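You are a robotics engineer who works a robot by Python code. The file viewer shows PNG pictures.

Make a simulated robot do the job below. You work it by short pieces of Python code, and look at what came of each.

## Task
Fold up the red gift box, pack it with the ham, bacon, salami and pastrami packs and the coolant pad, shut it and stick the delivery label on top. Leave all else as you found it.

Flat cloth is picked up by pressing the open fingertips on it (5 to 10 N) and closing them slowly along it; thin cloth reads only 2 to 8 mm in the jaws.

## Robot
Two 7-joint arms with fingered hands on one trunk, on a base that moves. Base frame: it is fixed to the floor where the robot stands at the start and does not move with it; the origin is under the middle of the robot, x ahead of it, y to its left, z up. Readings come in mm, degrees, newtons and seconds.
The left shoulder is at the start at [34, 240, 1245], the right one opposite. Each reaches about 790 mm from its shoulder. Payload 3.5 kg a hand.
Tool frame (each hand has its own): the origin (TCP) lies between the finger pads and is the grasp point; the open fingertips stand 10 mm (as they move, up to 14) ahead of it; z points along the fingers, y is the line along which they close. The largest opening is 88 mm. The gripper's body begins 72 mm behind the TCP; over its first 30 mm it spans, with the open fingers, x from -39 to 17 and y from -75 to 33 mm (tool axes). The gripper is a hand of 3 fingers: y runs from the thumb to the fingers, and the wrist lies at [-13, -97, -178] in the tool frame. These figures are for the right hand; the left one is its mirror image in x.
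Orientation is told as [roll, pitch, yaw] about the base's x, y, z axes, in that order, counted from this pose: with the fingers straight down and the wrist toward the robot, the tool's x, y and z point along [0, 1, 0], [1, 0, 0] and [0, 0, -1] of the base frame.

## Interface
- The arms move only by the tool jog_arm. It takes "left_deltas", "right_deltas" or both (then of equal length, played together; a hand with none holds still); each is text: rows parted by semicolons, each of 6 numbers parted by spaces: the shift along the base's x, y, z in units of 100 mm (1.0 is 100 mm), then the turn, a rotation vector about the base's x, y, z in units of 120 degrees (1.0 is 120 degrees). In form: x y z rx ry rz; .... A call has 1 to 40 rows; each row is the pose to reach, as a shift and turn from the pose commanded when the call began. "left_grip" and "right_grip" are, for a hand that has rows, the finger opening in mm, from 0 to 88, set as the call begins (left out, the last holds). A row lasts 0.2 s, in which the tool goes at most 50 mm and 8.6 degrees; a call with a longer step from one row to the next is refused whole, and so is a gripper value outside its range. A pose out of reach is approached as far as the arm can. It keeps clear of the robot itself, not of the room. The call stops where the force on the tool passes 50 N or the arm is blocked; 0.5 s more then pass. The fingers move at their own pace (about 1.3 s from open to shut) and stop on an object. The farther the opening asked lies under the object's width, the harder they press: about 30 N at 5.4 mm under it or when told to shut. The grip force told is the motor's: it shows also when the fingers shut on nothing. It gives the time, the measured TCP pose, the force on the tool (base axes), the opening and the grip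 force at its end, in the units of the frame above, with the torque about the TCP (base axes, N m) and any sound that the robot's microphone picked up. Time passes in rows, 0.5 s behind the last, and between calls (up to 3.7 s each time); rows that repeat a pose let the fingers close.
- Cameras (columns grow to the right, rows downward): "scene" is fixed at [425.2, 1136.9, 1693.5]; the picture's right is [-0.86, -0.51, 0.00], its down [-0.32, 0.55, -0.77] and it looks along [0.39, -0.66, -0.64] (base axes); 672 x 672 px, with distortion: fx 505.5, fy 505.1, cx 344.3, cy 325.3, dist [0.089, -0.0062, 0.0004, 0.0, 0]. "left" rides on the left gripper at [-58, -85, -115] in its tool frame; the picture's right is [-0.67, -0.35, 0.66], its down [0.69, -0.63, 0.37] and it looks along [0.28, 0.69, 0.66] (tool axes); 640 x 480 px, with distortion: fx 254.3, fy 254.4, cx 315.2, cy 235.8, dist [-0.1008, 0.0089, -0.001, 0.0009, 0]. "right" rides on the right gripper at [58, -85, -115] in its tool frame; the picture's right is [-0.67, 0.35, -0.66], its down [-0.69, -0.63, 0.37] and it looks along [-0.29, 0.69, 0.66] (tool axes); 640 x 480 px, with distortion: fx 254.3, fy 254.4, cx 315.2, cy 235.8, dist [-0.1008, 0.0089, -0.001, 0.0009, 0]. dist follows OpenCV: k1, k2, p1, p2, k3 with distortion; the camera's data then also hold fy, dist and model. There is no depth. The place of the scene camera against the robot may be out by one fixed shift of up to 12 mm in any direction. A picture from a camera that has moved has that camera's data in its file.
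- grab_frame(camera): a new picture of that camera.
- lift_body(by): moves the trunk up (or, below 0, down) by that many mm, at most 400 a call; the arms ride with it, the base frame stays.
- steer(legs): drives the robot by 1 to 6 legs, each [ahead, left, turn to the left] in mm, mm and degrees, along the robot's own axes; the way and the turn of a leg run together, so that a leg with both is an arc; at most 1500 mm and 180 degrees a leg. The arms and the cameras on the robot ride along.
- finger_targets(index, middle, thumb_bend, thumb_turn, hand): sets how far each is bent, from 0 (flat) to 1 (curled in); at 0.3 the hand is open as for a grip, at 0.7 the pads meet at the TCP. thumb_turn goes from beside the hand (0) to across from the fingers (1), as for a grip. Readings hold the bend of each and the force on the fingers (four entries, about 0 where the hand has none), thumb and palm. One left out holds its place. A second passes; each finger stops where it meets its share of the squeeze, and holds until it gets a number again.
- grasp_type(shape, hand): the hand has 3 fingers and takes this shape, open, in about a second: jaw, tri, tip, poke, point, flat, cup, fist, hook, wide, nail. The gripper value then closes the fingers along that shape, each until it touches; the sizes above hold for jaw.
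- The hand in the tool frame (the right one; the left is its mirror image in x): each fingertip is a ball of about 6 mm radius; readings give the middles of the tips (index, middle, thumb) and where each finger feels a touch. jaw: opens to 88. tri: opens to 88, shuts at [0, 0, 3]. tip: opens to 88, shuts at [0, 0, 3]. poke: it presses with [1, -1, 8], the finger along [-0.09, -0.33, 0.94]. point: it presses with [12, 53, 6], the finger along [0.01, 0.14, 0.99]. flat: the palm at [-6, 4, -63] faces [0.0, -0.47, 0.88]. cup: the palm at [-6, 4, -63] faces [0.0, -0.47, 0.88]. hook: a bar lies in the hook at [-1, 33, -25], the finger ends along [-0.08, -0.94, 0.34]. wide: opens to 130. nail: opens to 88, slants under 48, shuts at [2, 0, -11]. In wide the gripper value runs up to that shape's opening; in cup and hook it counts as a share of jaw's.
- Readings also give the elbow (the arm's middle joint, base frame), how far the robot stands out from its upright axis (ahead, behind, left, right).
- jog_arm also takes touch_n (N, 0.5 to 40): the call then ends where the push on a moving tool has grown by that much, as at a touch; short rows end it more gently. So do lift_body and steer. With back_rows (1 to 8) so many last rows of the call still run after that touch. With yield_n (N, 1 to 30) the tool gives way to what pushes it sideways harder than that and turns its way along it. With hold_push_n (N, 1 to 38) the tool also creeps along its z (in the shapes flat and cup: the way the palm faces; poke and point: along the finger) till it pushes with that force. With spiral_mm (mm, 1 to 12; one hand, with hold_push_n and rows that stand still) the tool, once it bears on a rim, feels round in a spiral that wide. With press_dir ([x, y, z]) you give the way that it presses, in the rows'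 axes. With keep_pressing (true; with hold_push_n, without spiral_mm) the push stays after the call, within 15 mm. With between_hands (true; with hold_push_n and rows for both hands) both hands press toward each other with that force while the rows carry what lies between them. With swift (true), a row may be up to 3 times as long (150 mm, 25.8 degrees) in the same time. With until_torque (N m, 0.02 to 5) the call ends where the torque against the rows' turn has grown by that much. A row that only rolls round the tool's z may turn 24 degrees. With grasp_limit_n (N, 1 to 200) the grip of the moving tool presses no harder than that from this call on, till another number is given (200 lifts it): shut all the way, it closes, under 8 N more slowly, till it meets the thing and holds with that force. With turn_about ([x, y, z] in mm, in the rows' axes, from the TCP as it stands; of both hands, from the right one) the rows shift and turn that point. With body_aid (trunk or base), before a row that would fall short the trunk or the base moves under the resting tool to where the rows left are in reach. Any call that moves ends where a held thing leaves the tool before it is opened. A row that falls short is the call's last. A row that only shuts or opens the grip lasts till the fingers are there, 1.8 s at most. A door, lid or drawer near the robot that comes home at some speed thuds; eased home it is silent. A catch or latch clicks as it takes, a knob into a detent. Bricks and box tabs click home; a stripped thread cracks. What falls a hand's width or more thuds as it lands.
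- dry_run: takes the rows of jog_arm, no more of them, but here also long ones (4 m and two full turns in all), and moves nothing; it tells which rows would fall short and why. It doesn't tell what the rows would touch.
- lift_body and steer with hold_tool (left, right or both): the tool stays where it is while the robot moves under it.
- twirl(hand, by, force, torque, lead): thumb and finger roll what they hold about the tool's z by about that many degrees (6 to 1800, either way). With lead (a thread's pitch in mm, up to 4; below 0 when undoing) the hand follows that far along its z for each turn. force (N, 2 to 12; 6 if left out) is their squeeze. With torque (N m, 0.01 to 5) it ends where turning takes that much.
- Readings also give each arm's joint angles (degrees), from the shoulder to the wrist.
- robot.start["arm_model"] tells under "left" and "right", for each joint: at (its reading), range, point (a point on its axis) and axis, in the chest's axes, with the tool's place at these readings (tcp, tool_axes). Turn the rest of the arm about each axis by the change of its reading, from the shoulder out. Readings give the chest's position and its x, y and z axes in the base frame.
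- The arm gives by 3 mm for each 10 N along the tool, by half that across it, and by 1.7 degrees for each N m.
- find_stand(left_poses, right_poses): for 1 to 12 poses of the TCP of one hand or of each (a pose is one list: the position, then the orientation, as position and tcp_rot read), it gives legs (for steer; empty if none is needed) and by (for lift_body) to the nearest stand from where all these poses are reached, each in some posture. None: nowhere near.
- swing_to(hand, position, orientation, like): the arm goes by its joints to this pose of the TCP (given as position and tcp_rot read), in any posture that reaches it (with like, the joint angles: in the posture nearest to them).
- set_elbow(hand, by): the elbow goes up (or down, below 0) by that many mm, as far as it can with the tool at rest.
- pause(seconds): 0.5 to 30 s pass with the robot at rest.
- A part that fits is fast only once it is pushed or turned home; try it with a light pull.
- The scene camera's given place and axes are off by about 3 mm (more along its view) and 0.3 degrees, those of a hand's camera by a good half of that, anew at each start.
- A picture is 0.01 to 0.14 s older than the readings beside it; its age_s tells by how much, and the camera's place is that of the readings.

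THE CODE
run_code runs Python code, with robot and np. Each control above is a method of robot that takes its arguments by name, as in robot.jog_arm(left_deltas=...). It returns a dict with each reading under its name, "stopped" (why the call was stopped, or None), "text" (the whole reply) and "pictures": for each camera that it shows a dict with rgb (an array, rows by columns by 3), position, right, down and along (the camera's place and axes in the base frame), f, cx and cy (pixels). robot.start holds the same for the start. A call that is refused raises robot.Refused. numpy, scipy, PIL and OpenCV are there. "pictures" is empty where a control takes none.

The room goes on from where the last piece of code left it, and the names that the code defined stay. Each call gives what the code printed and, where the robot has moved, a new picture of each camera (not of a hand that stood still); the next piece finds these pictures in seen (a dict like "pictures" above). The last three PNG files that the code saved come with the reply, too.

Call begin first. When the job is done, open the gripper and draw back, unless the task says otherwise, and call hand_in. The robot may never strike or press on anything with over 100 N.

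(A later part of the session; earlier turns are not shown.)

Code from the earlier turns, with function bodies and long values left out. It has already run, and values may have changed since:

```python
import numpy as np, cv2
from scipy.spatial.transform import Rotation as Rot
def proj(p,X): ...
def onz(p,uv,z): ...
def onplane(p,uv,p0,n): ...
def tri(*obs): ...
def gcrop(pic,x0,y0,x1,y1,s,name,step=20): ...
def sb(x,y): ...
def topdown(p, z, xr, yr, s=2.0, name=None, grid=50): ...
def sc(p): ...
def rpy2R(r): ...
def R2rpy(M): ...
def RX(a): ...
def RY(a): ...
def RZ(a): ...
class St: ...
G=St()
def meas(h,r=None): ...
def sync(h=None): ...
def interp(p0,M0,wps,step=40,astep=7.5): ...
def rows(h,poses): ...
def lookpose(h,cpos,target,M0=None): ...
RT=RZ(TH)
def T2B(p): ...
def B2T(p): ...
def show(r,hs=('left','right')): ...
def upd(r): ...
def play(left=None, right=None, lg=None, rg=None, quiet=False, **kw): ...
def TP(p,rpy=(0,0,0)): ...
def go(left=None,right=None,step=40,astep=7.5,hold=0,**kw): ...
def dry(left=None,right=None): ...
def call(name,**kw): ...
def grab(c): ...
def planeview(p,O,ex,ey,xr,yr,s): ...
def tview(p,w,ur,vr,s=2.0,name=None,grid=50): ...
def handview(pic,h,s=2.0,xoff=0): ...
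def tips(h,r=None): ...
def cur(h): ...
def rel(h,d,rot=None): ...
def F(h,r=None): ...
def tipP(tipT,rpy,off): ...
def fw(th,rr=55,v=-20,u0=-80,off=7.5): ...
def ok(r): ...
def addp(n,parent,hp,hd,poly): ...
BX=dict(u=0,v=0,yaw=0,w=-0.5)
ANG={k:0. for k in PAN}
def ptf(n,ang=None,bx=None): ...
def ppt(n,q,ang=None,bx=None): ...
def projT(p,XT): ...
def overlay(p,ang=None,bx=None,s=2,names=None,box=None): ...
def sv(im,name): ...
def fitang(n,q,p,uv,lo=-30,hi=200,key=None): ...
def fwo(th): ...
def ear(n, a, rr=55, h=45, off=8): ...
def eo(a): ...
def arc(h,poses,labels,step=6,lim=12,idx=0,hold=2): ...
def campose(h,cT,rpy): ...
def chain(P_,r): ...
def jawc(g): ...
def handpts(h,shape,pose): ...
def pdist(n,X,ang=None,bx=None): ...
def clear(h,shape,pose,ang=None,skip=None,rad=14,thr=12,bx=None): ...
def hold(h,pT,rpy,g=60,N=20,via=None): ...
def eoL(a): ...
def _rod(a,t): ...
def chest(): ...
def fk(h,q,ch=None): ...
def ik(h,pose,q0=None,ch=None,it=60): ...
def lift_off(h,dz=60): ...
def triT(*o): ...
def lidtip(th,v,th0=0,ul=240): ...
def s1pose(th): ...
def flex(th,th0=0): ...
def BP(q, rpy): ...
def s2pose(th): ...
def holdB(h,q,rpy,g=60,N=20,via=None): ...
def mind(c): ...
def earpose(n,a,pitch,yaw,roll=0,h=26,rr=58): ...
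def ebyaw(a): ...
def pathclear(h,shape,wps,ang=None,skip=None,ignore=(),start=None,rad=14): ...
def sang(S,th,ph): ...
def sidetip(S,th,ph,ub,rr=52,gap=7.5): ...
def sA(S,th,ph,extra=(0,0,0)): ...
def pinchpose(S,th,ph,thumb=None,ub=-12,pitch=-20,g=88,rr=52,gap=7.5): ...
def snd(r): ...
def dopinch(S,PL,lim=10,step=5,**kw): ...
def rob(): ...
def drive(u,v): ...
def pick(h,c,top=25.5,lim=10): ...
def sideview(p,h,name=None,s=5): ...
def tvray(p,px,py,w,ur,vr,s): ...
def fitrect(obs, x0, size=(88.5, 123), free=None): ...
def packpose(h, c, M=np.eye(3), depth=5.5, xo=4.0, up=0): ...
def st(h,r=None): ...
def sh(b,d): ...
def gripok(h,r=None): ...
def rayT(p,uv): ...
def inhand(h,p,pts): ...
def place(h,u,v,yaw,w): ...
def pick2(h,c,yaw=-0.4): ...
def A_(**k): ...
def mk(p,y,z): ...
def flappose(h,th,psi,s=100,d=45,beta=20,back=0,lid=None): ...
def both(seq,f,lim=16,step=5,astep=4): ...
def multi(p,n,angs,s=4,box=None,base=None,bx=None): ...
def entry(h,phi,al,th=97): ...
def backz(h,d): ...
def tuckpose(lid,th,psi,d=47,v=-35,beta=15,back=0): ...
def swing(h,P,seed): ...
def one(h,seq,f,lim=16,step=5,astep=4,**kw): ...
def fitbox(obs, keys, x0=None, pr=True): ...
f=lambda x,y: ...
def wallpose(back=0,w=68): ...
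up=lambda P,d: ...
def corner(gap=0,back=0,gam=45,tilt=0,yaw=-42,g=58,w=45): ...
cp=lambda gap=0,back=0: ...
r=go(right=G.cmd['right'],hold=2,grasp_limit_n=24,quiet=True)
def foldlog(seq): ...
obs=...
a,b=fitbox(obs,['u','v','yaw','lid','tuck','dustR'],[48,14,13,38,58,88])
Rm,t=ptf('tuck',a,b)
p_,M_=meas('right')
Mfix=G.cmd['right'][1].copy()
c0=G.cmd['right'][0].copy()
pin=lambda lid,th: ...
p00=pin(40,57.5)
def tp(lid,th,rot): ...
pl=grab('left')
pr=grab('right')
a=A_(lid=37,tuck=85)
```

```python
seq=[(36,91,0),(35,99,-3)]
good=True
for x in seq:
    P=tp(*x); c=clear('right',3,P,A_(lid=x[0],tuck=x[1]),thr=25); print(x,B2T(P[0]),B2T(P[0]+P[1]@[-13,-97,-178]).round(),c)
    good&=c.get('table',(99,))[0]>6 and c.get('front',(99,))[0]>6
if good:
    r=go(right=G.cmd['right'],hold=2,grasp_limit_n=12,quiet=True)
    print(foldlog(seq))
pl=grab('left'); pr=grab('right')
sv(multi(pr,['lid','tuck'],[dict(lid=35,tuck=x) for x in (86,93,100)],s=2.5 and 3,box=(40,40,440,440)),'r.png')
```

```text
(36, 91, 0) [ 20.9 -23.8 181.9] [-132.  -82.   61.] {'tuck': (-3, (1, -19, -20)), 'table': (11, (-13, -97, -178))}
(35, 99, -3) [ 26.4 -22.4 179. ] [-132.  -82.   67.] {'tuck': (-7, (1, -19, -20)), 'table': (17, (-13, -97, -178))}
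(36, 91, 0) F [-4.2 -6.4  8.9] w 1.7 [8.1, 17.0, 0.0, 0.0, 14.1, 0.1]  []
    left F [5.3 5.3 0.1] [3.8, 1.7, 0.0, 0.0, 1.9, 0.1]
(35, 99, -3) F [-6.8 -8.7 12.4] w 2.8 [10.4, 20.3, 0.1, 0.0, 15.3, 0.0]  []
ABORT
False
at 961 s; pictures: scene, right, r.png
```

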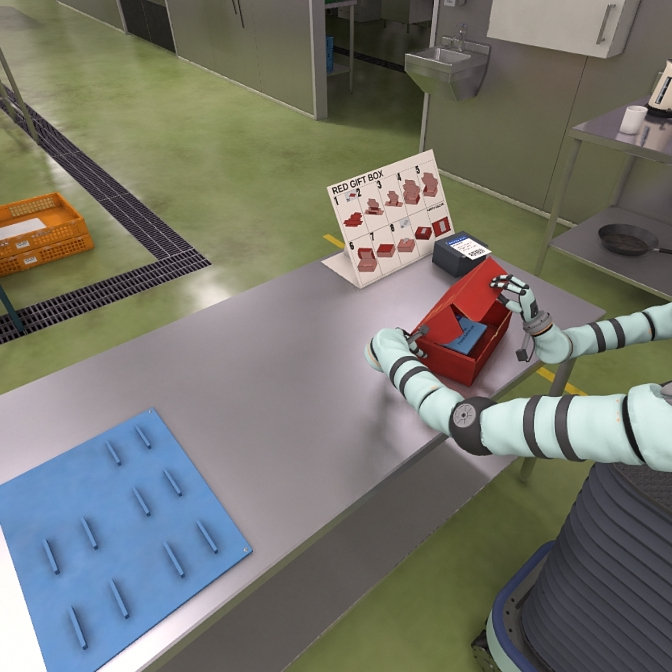

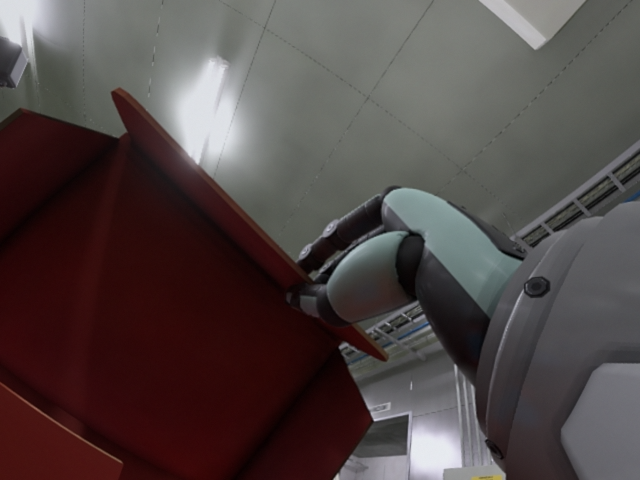

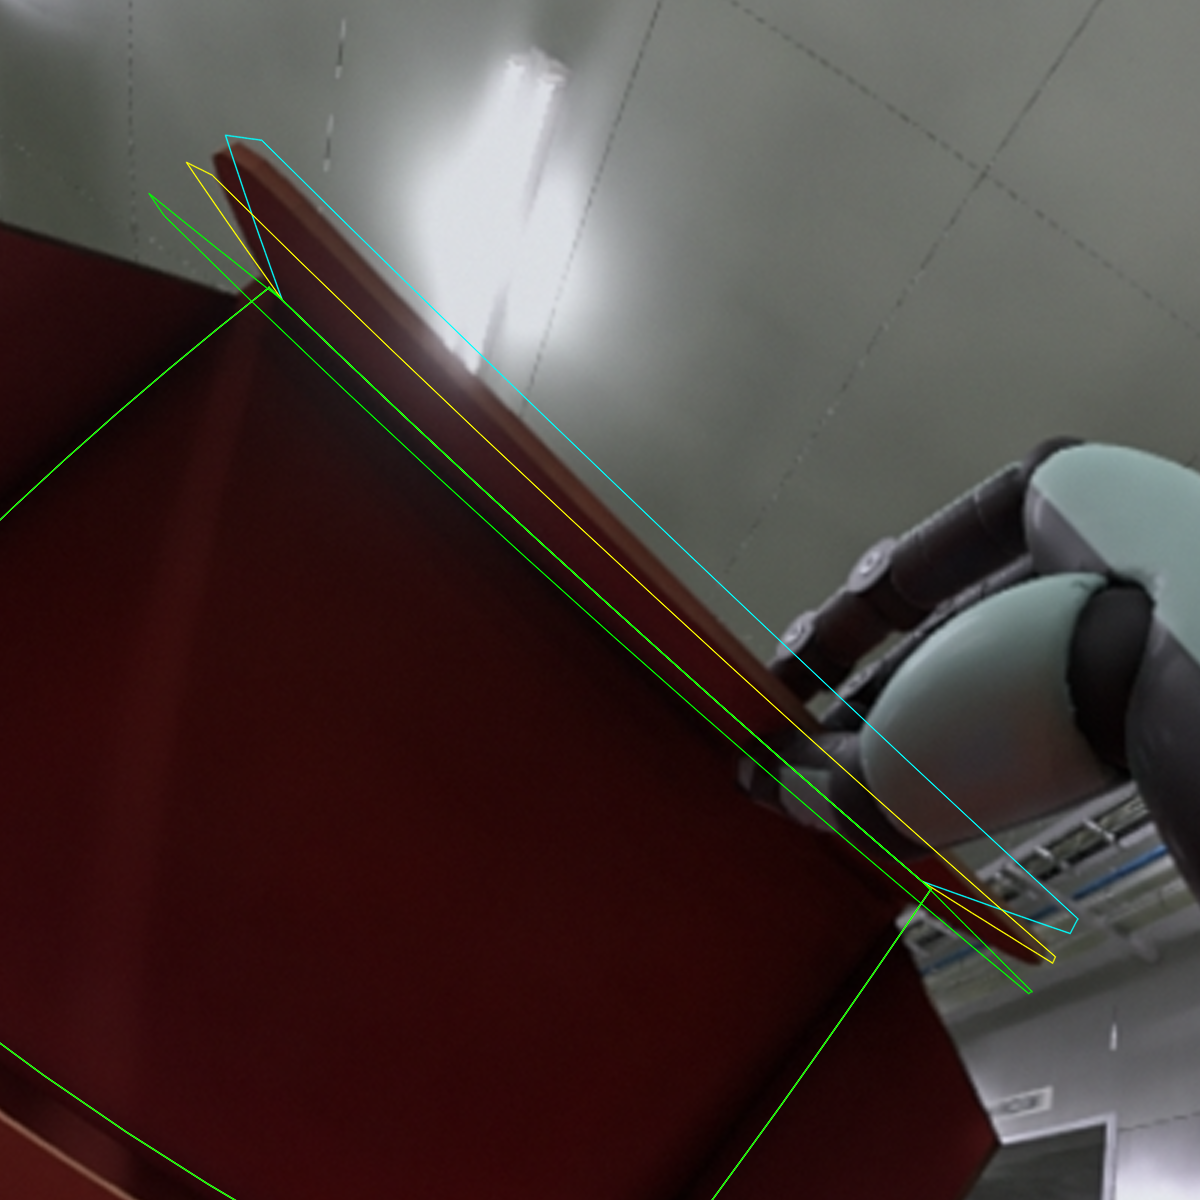

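```python
print(one('right',[(37,85,0),(38,72,0),(40,58,-2),(41,48,-4)],tp,lim=20))
r=go(right=G.cmd['right'],rg=36,hold=7)
r=go(right=backz('right',45),step=10,hold=1,touch_n=5)
if ok(r):
    r=go(right=up(backz('right',70),[0,-30,45]),step=25,hold=2)
pl=grab('left'); pr=grab('right')
sv(multi(pr,['lid','tuck','front'],[dict(lid=35,tuck=x) for x in (45,55)],s=2),'r.png')
```

```text
(37, 85, 0) F [-0.8 -6.5  3.9] w 1.6 [6.3, 8.3, 0.0, 0.0, 9.6, 0.1]  []
(38, 72, 0) F [ 0.2 -3.3  1.7] w 1.0 [4.7, 7.8, 0.0, 0.0, 10.5, 0.1]  []
(40, 58, -2) F [ 1.5 -2.1  0.1] w 0.9 [4.2, 7.5, 0.0, 0.0, 11.0, 0.0]  []
(41, 48, -4) F [ 0.4 -1.4  0. ] w 1.7 [4.3, 6.7, 0.1, 0.0, 11.1, 0.0]  []
True
t=968 stopped=None
 R T[  3.9 -29.4 200.8] rpyT[-170.   -85.9 -174.4] F_T[-0.3 -0.6  0.4] tq[ 0.02  0.01 -0.01] w=35.6 g=0.0
  | left_touch: [[-5.8, 25.7, 4.7], -, [-0.2, -29.0, 4.5]]
t=970 stopped=None
 R T[-40.7 -40.2 197.3] rpyT[-170.   -85.9 -174.4] F_T[ 0.7  0.2 -0.2] tq[0.01 0.03 0.01] w=35.6 g=0.0
  | left_touch: [[-6.4, 26.5, 5.2], -, [-0.9, -28.7, 4.8]]
t=971 stopped=None
 R T[-107.   -89.9  236.1] rpyT[-169.6  -86.  -174.6] F_T[ 0.6  0.5 -0.1] tq[ 0.   -0.01  0.01] w=35.6 g=0.0
  | left_touch: [[-5.6, 25.8, 4.9], -, [-1.4, -29.8, 5.7]]
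at 971 s; pictures: scene, right, r.png
```

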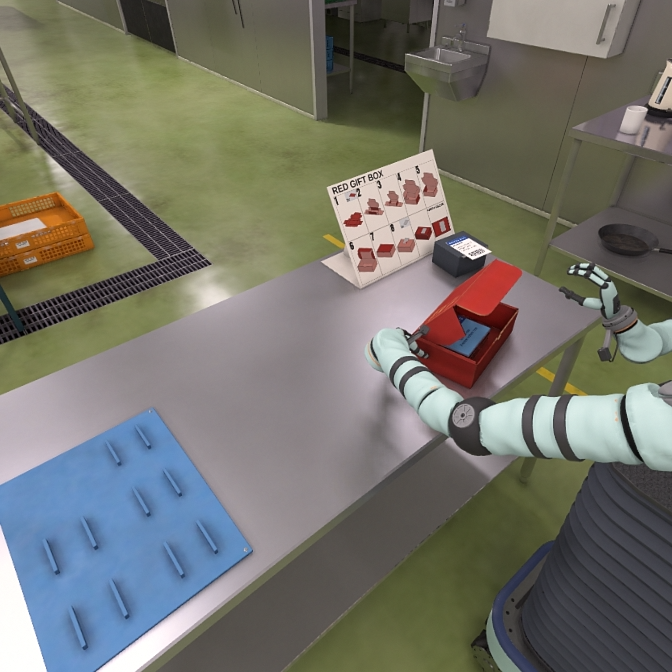

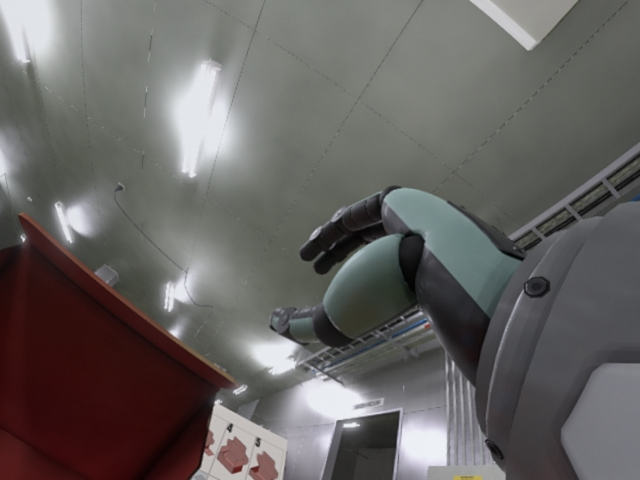

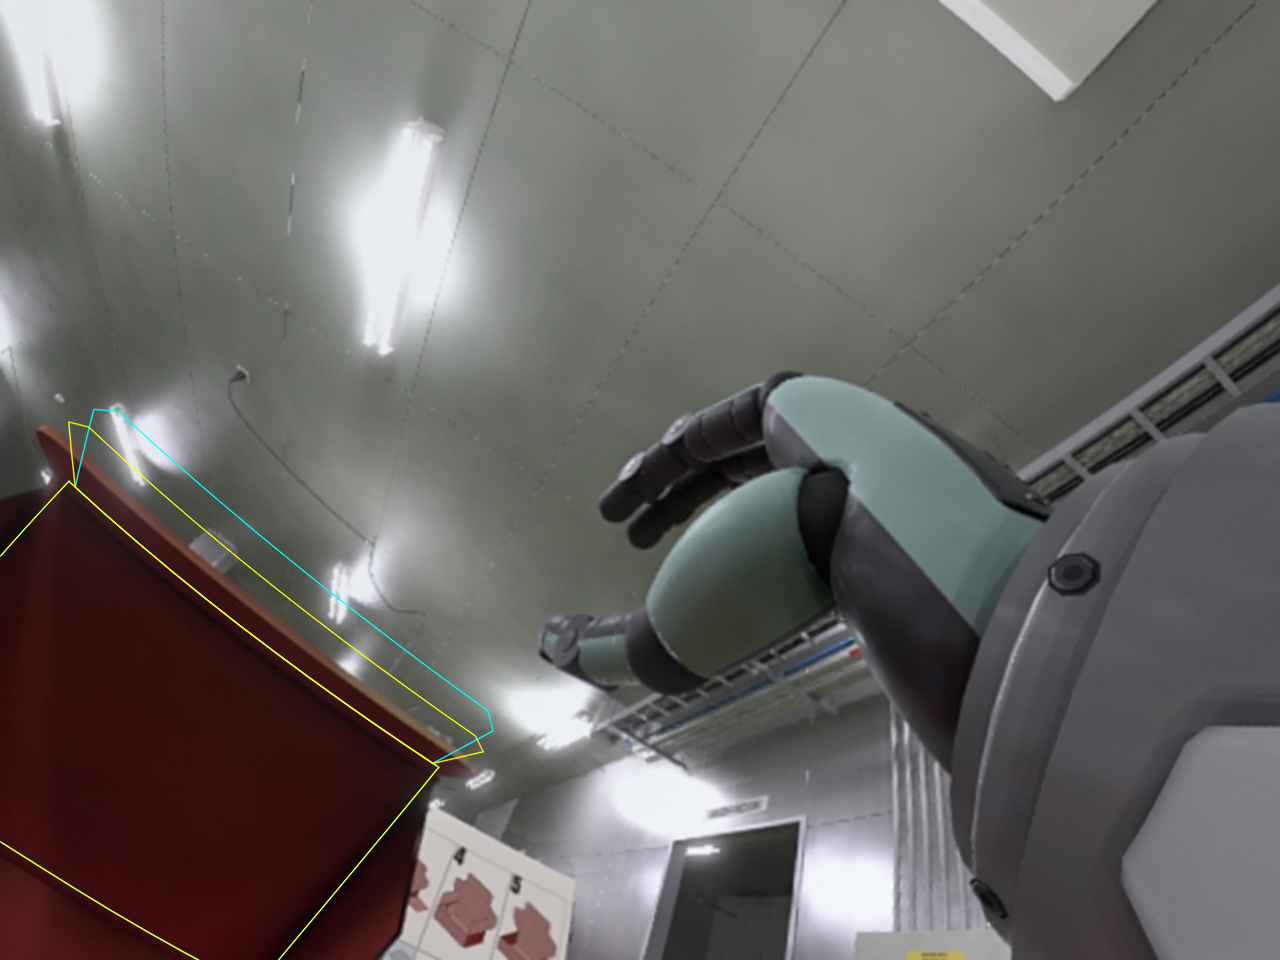

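```python
ANG.update(lid=37,tuck=58)
R_=campose('right',(-40,-330,235),(35,-15,45)); print(B2T(R_[0]))
Wr=[TP([-110,-200,250],(30,-45,15)),R_]
print(pathclear('right',36,Wr)); d=dry(right=Wr)
if 'every row' in d['text']:
    r=go(right=Wr,hold=2)
    pr=grab('right'); pl=grab('left'); ps=grab('scene')
    sv(overlay(pr,s=3,box=(0,0,360,400)),'r.png'); sv(overlay(ps,s=6,box=(395,245,565,400)),'s.png'); sv(overlay(pl,s=2),'l.png')
```

```text
[  28.3 -235.6  133.9]
(99, None, None)
every row is in reach
t=974 stopped=stopped in row 13 (left hand): the held thing left the tool; the commanded pose is now the measured one
 R T[ -47.1 -217.1  193.3] rpyT[ 30.3 -31.4  30.3] F_T[0.1 0.5 0. ] tq[ 0.01  0.   -0.02] w=35.6 g=0.1
  | stopped in row 13 (left hand): the held thing left the tool; the commanded pose is now the measured one
at 974 s; pictures: scene, right, left, r.png, s.png, l.png
```

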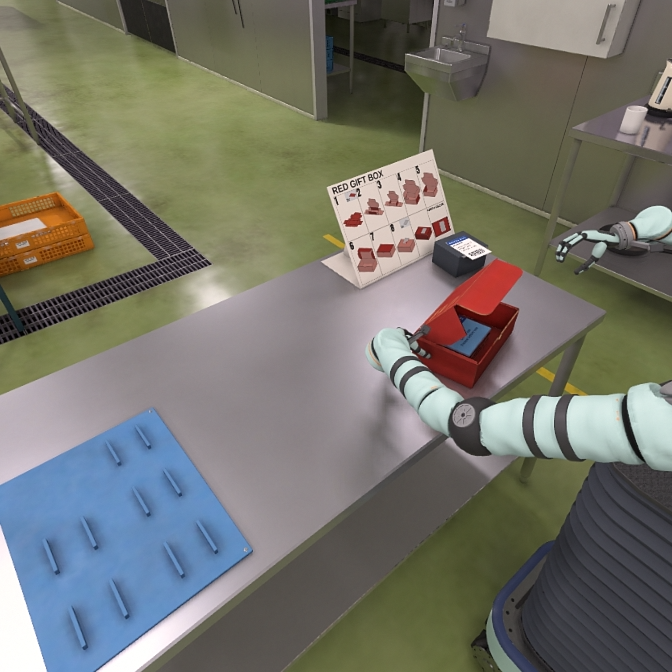

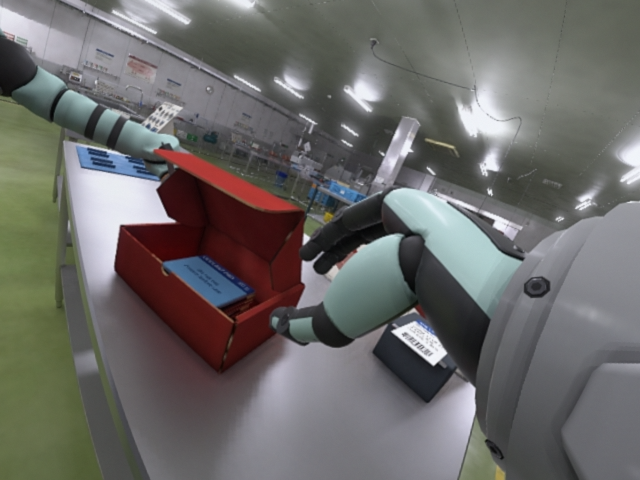

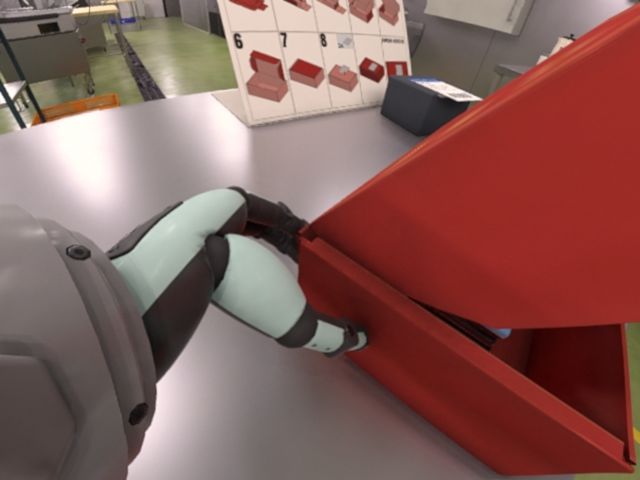

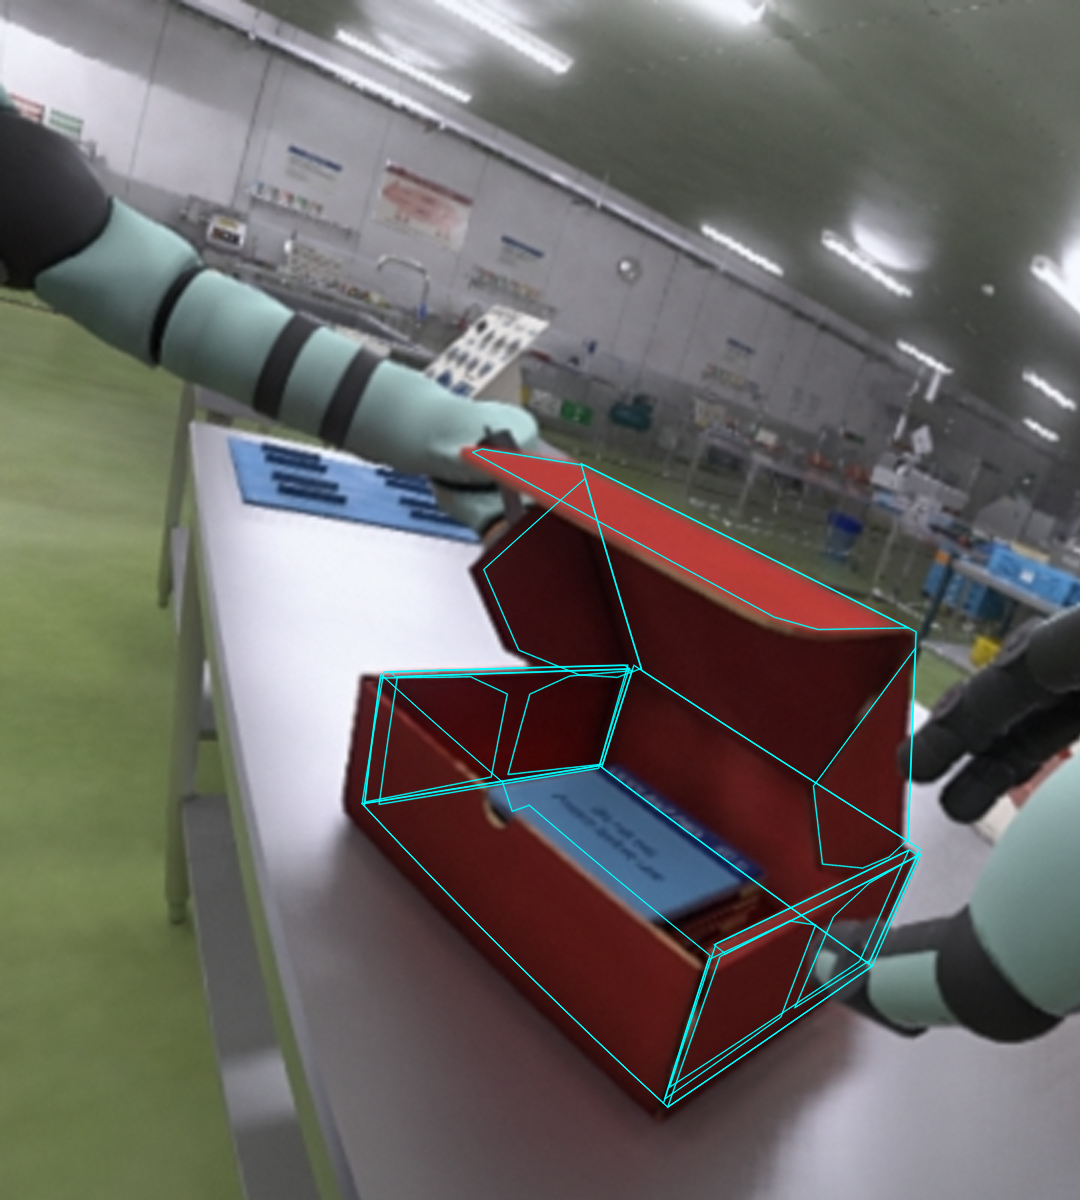

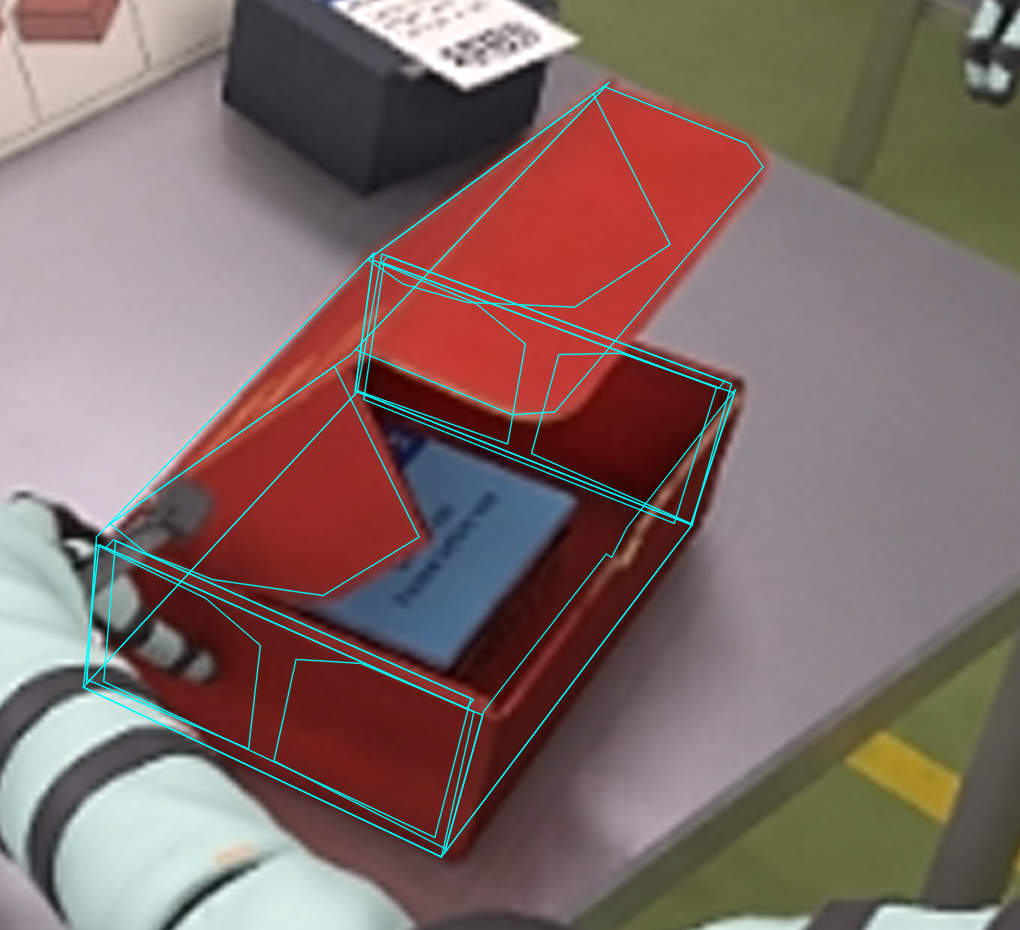

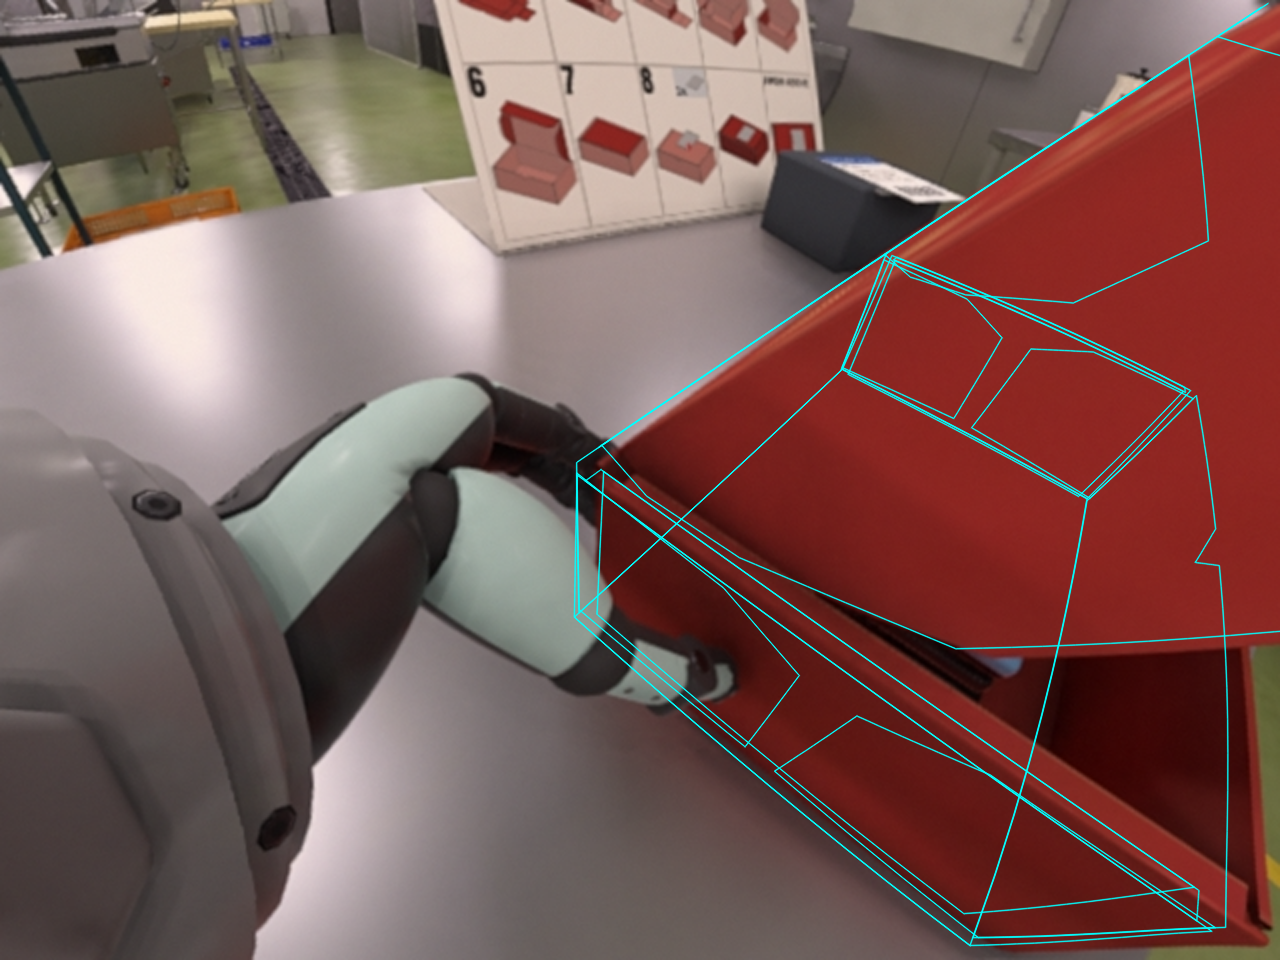

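```python
sync()
fr=lambda x,y:np.array([(x+.5)/3-.5,(y+.5)/3-.5]); fs=lambda x,y:np.array([(x+.5)/6-.5+395,(y+.5)/6-.5+245]); fl=lambda x,y:np.array([(x+.5)/2-.5,(y+.5)/2-.5])
obs=[(pr,'front',[-158,122,-1.5],fr(361,677)),(pr,'base',[-81.5,123,-1.5],fr(345,812)),(pr,'base',[-81.5,-123,-1.5],fr(660,1117)),(pr,'front',[-158,-122,0],fr(706,967)),
     (pr,'lid',[313,-112,0],fr(914,632)),(pr,'dustL',[281,181,0],fr(472,569)),(pr,'tuck',[378,101,0],fr(466,452)),(pr,'tuck',[378,-101,0],fr(792,630)),
     (ps,'base',[-81.5,123,-1.5],fs(461,857)),(ps,'front',[-158,-122,-1.5],fs(744,384)),(ps,'lid',[313,-112,0],fs(612,80)),(ps,'tuck',[378,101,0],fs(545,418)),(ps,'tuck',[378,-101,0],fs(764,155)),
     (pl,'back',[159,122,0],fl(600,466)),(pl,'front',[-158,122,0],fl(1266,928)),(pl,'base',[-81.5,123,-1.5],fl(998,947))]
a,b=fitbox(obs,['u','v','yaw','lid','tuck','front','back'])
sv(overlay(pr,a,b,s=3,box=(60,100,360,400)),'r.png'); sv(overlay(pl,a,b,s=2,box=(260,0,640,480)),'l.png')
print(tips('left'))
```

```text
{'u': 47.9, 'v': 9.3, 'yaw': 14.0, 'lid': 37.9, 'tuck': 58.8, 'front': 88.1, 'back': 87.2} [ 1.8  0.2  1.4  0.4  0.8  3.1  2.1  1.2  1.7  0.8  1.7  1.   0.6  0.3  1.8  0.9  1.   0.7  2.2  0.5  2.4  0.   1.8 -0.3  1.4  0.1 -0.5  1.8 -1.6  2.9 -0.5
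  0.2]
[[112.8 125.3  46.1]
 [114.7 135.5  34.3]
 [ 46.6 146.2  48.5]]
at 974 s; pictures: r.png, l.png
```

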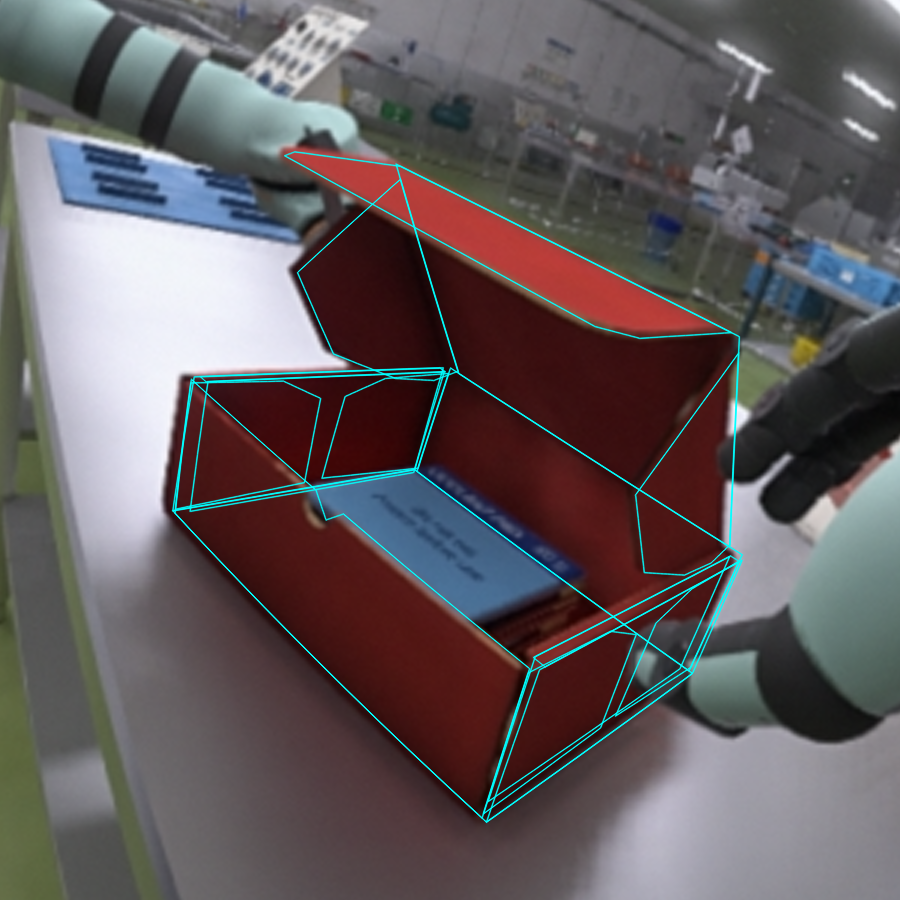

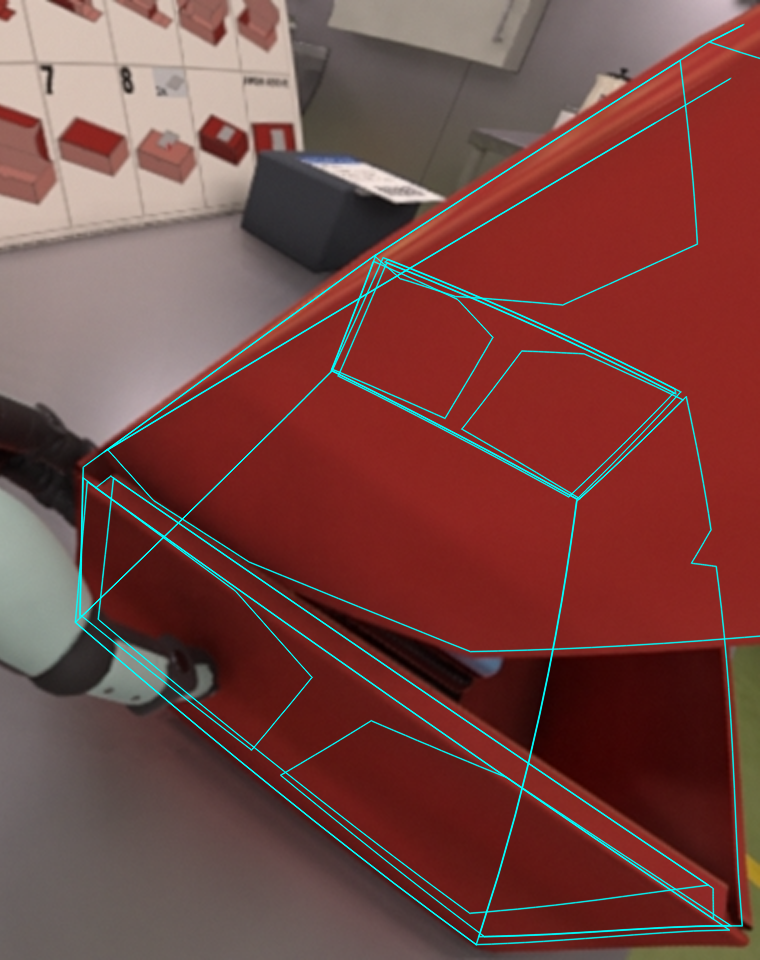

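```python
BX.update(b); ANG.update(a)
GO=56; HY=GO/2+6
def tuckin(lid,th,d=42,v=45,gap=0):
    a=A_(lid=lid,tuck=th)
    Tb=ppt('tuck',[312+d,v,-7.5-gap],a)
    Rm,t=ptf('lid',a); q=Rm.T@(Tb-t)       # thumb ball in lid flat coords
    dn=-7.5-gap-q[2]; ds=-np.sqrt((2*HY)**2-dn**2)
    Fb=Rm@(q+[ds,0,dn])+t
    y=(Fb-Tb)/(2*HY); ev=Rm@[0,1,0]; z=np.cross(ev,y)
    return mk((Fb+Tb)/2-3*z,y,z)
SEQ=[(38,59),(47,59),(55,62),(58,75),(60,88),(62,100),(64,107),(68,107),(72,105)]
for x in SEQ:
    P=tuckin(*x); q,e,el,wr=ik('right',P)
    Rm,t=ptf('base'); tip=Rm.T@(ppt('tuck',[383,0],A_(lid=x[0],tuck=x[1]))-t)
    print(x,B2T(P[0]),R2rpy(RT.T@P[1]),'e%.1f'%e,wr.round(),'tip',tip.round(),clear('right',GO,P,A_(lid=x[0],tuck=x[1]),thr=14))
Wr=[TP([-70,-140,290],(15,-40,15)),up(tuckin(38,59,gap=12),[-25,0,40]),tuckin(38,59,gap=10)]
print(pathclear('right',GO,Wr)); d=dry(right=Wr+[tuckin(*x) for x in SEQ])
```

```text
(38, 59) [ 23.7  49.7 199.5] [ 0.  19.1 14. ] e60.3 [ 49.  12. 406.] tip [-75.   0. 199.] {'lid': (0, (-9, 34, 3)), 'tuck': (0, (0, -34, 1))}
(47, 59) [  6.5  45.4 182.7] [-0.  10.1 14. ] e0.0 [-53.  18. 375.] tip [-92.   0. 172.] {'lid': (0, (-9, 34, 3)), 'tuck': (0, (0, -34, 1))}
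(55, 62) [ -6.1  42.2 164.4] [ 0.   0.6 14. ] e0.2 [-95.   7. 343.] tip [-102.   -0.  144.] {'lid': (0, (-9, 34, 3)), 'tuck': (0, (0, -34, 1))}
(58, 75) [ -7.1  42.  152. ] [ 0.  -7.9 14. ] e0.0 [-121.    1.  315.] tip [-96.  -0. 120.] {'lid': (0, (-9, 34, 3)), 'tuck': (0, (0, -34, 1))}
(60, 88) [ -4.3  42.7 141.9] [  0.  -13.6  14. ] e0.1 [-133.   -2.  292.] tip [-85.  -0. 103.] {'lid': (0, (5, 33, 2)), 'tuck': (0, (0, -34, 1))}
(62, 100) [  0.3  43.8 132.8] [  0.  -16.8  14. ] e0.4 [-137.   -3.  275.] tip [-73.   0.  91.] {'lid': (0, (5, 33, 2)), 'tuck': (0, (0, -34, 1))}
(64, 107) [  3.2  44.6 126.1] [ -0.  -18.4  14. ] e0.2 [-137.   -4.  264.] tip [-65.   0.  83.] {'lid': (0, (5, 33, 2)), 'tuck': (0, (0, -34, 1))}
(68, 107) [  0.2  43.8 117.7] [ -0.  -22.4  14. ] e0.7 [-150.   -7.  246.] tip [-65.   0.  73.] {'lid': (0, (5, 33, 2)), 'tuck': (0, (0, -34, 1))}
(72, 105) [ -3.6  42.9 109.6] [ -0.  -26.6  14. ] e0.4 [-162.  -10.  226.] tip [-66.  -0.  63.] {'front': (10, (0, -34, 1)), 'lid': (0, (5, 33, 2)), 'tuck': (0, (0, -34, 1))}
(10, 'lid', (-9, 34, 3), 20)
every row is in reach
at 974 s; pictures: scene
```

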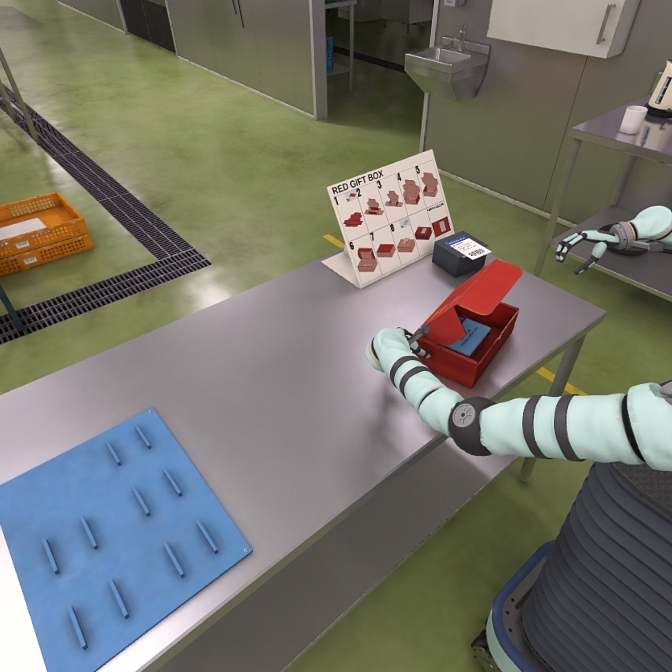

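```python
Mmax=RT.T@tuckin(54,61)[1]
def tk(lid,th,gap=0):
    if lid>=54: return tuckin(lid,th,gap=gap)
    Tb=ppt('tuck',[312+42,45,-7.5-gap],A_(lid=lid,tuck=th))
    return TP(Tb-Mmax@[0,-HY,3],Mmax)
def one(h,seq,f,lim=16,step=5,astep=4,**kw):
    for x in seq:
        P=f(*x)
        for k in range(3):
            r=go(**{h:P},step=step,astep=astep,hold=1,quiet=True,**kw)
            if r['stopped'] and 'left the tool' in r['stopped']: print('  (',r['stopped'],')'); sync(); continue
            break
        print(x,'F',F(h,r),'w',r[h+'_width'],r[h+'_finger forces'],'| L',G.last['left_finger forces'],r['stopped'] or '',snd(r))
        if not ok(r) or np.linalg.norm(F(h,r))>lim: print('ABORT'); return False
    return True
Wr=[TP([-70,-140,290],(15,-25,15)),up(tk(38,59,gap=12),[-20,0,35]),tk(38,59,gap=10)]
print(pathclear('right',GO,Wr)); d=dry(right=Wr+[tk(*x) for x in SEQ])
if 'every row' in d['text']:
    r=go(right=Wr,rg=GO,hold=2,grasp_limit_n=200); st('right',r); print(r['right_joint angles'])
    if ok(r):
        print(one('right',[(38,60),(44,60),(50,60),(55,62)],tk,lim=12))
        pr=grab('right'); sv(overlay(pr,A_(lid=55,tuck=62),s=2),'r.png')
```

```text
(10, 'tuck', (0, -34, 1), 20)
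every row is in reach
t=979 stopped=None
 R T[ 23.8  50.3 219.7] rpyT[ 0.1  2.2 13.7] F_T[ 0.5 -0.2 -0.1] tq[-0.02  0.02 -0.01] w=53.6 g=0.1
  tips [[4.8, 33.0, 3.4], [-8.8, 33.7, 2.7], [0.6, -33.7, 2.2]] bend [0.45, 0.45, 0.47, 1.0] ff [0.0, 0.0, 0.1, 0.0, 0.0, 0.1] touch None []
[86.6, 33.9, -72.5, 91.1, 81.9, -86.5, 90.9]
(38, 60) F [ 0.4 -0.1  1.6] w 54.0 [0.1, 0.0, 0.1, 0.1, 1.0, 0.0] | L [0.0, 0.0, 0.0, 0.0, 0.1, 0.0]  []
(44, 60) F [-0.3  0.2  1. ] w 60.0 [0.0, 0.1, 0.0, 0.1, 1.1, 0.0] | L [0.0, 0.0, 0.0, 0.0, 0.1, 0.0]  []
(50, 60) F [-0.7  0.5  1.6] w 54.0 [0.0, 0.0, 0.0, 0.0, 1.0, 0.0] | L [0.1, 0.1, 0.1, 0.0, 0.1, 0.1]  []
(55, 62) F [ 0.2 -0.   1.7] w 50.2 [1.1, 0.5, 0.1, 0.1, 1.8, 0.0] | L [0.1, 0.0, 0.0, 0.0, 0.1, 0.0]  []
True
at 983 s; pictures: scene, right, r.png
```

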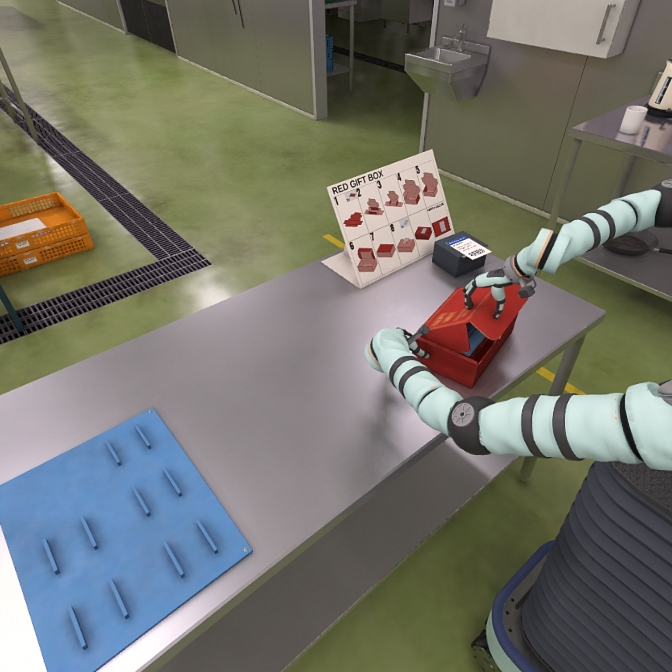

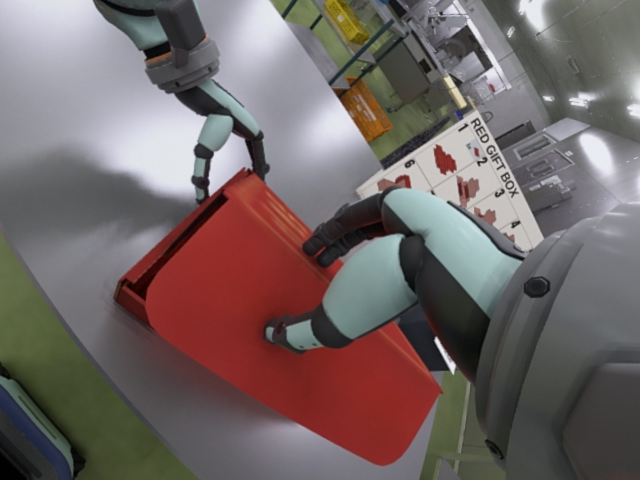

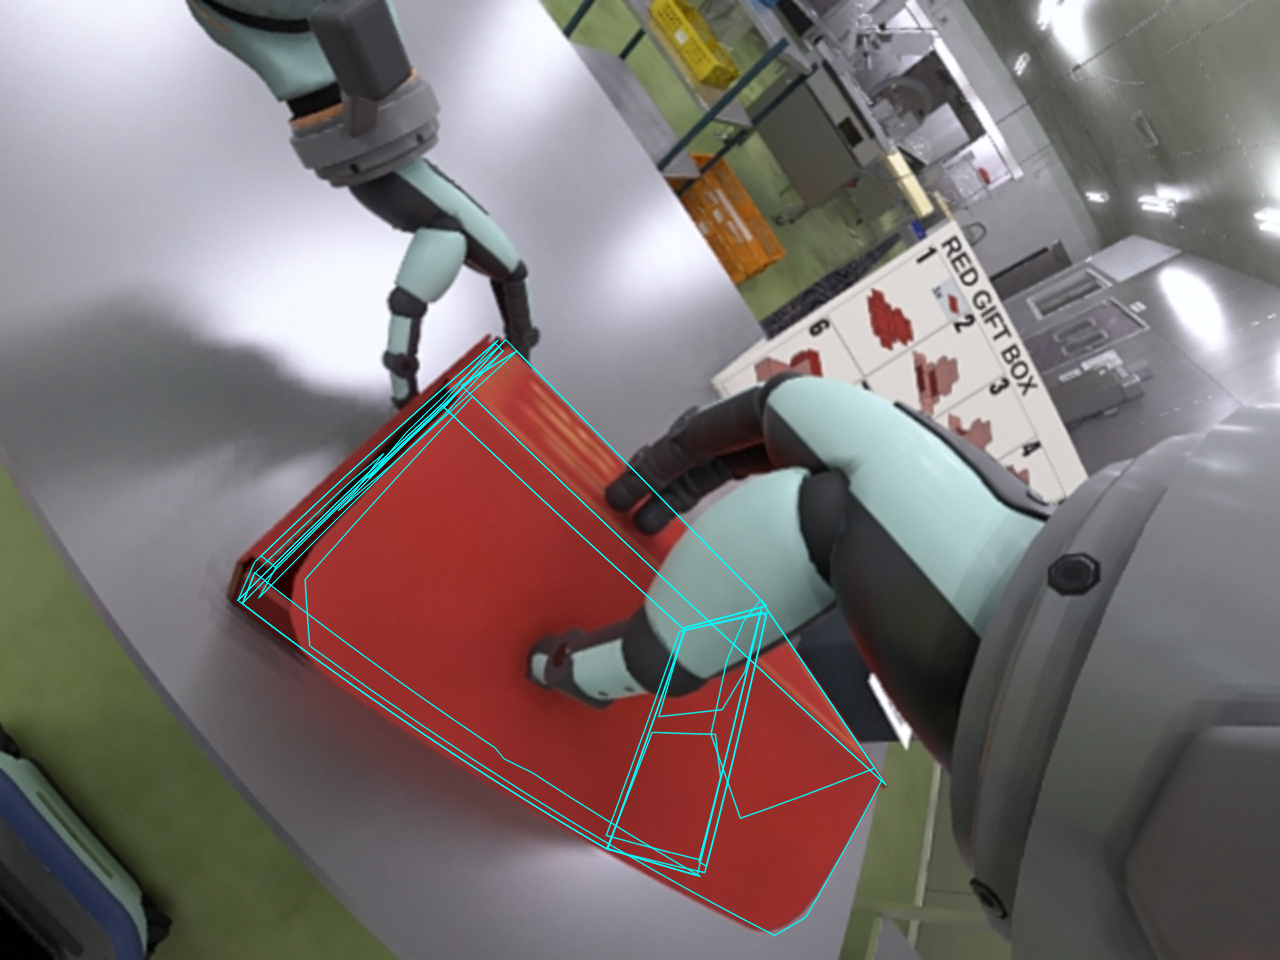

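```python
print(one('right',[(57,70),(58,78),(60,88),(62,98),(64,107)],tk,lim=12))
st('right'); show(G.last,['right'])
pr=grab('right'); pl=grab('left')
sv(multi(pr,['lid','tuck','front'],[dict(lid=64,tuck=x) for x in (93,100,107)],s=3,box=(60,140,460,480)),'r.png')
sv(multi(pl,['lid','tuck','front'],[dict(lid=64,tuck=x) for x in (93,100,107)],s=2,box=(260,100,640,480)),'l.png')
```

```text
(57, 70) F [-0.9 -0.   1. ] w 49.5 [0.0, 0.1, 0.0, 0.0, 1.7, 0.0] | L [0.0, 0.1, 0.1, 0.0, 0.1, 0.0]  []
  ( stopped in row 1 (right hand): the held thing left the tool; the commanded pose is now the measured one )
(58, 78) F [-1.5 -0.1  2.1] w 56.4 [0.0, 0.0, 0.0, 0.0, 2.4, 0.0] | L [0.0, 0.1, 0.0, 0.1, 0.2, 0.0]  []
(60, 88) F [-2.3 -1.1  1.5] w 57.4 [0.1, 0.0, 0.0, 0.1, 3.3, 0.0] | L [0.0, 0.0, 0.0, 0.1, 0.1, 0.0]  []
(62, 98) F [-3.  -0.2  2.3] w 55.9 [0.0, 0.0, 0.1, 0.0, 3.9, 0.1] | L [0.5, 0.0, 0.0, 0.1, 0.1, 0.0]  []
(64, 107) F [-4.2  0.5  1.9] w 57.7 [0.0, 0.0, 0.1, 0.0, 5.0, 0.0] | L [1.5, 0.1, 0.1, 0.0, 0.0, 0.1]  []
True
  tips [[4.8, 34.2, 4.0], [-9.0, 33.7, 3.1], [0.2, -35.9, 3.0]] bend [0.45, 0.44, 0.43, 0.99] ff [0.0, 0.0, 0.1, 0.0, 5.0, 0.0] touch [None, None, [0.4, -32.3, 6.5]] []
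t=989 stopped=None
 R T[ -0.2  45.1 127.4] rpyT[  0.1 -18.3  14. ] F_T[-4.2  0.5  1.9] tq[-0.01  0.11  0.  ] w=57.7 g=0.0
  | left_touch: [[-5.7, 31.5, 5.5], -, -]
  | right_touch: [-, -, [0.4, -32.3, 6.5]]
at 989 s; pictures: scene, right, r.png, l.png
```

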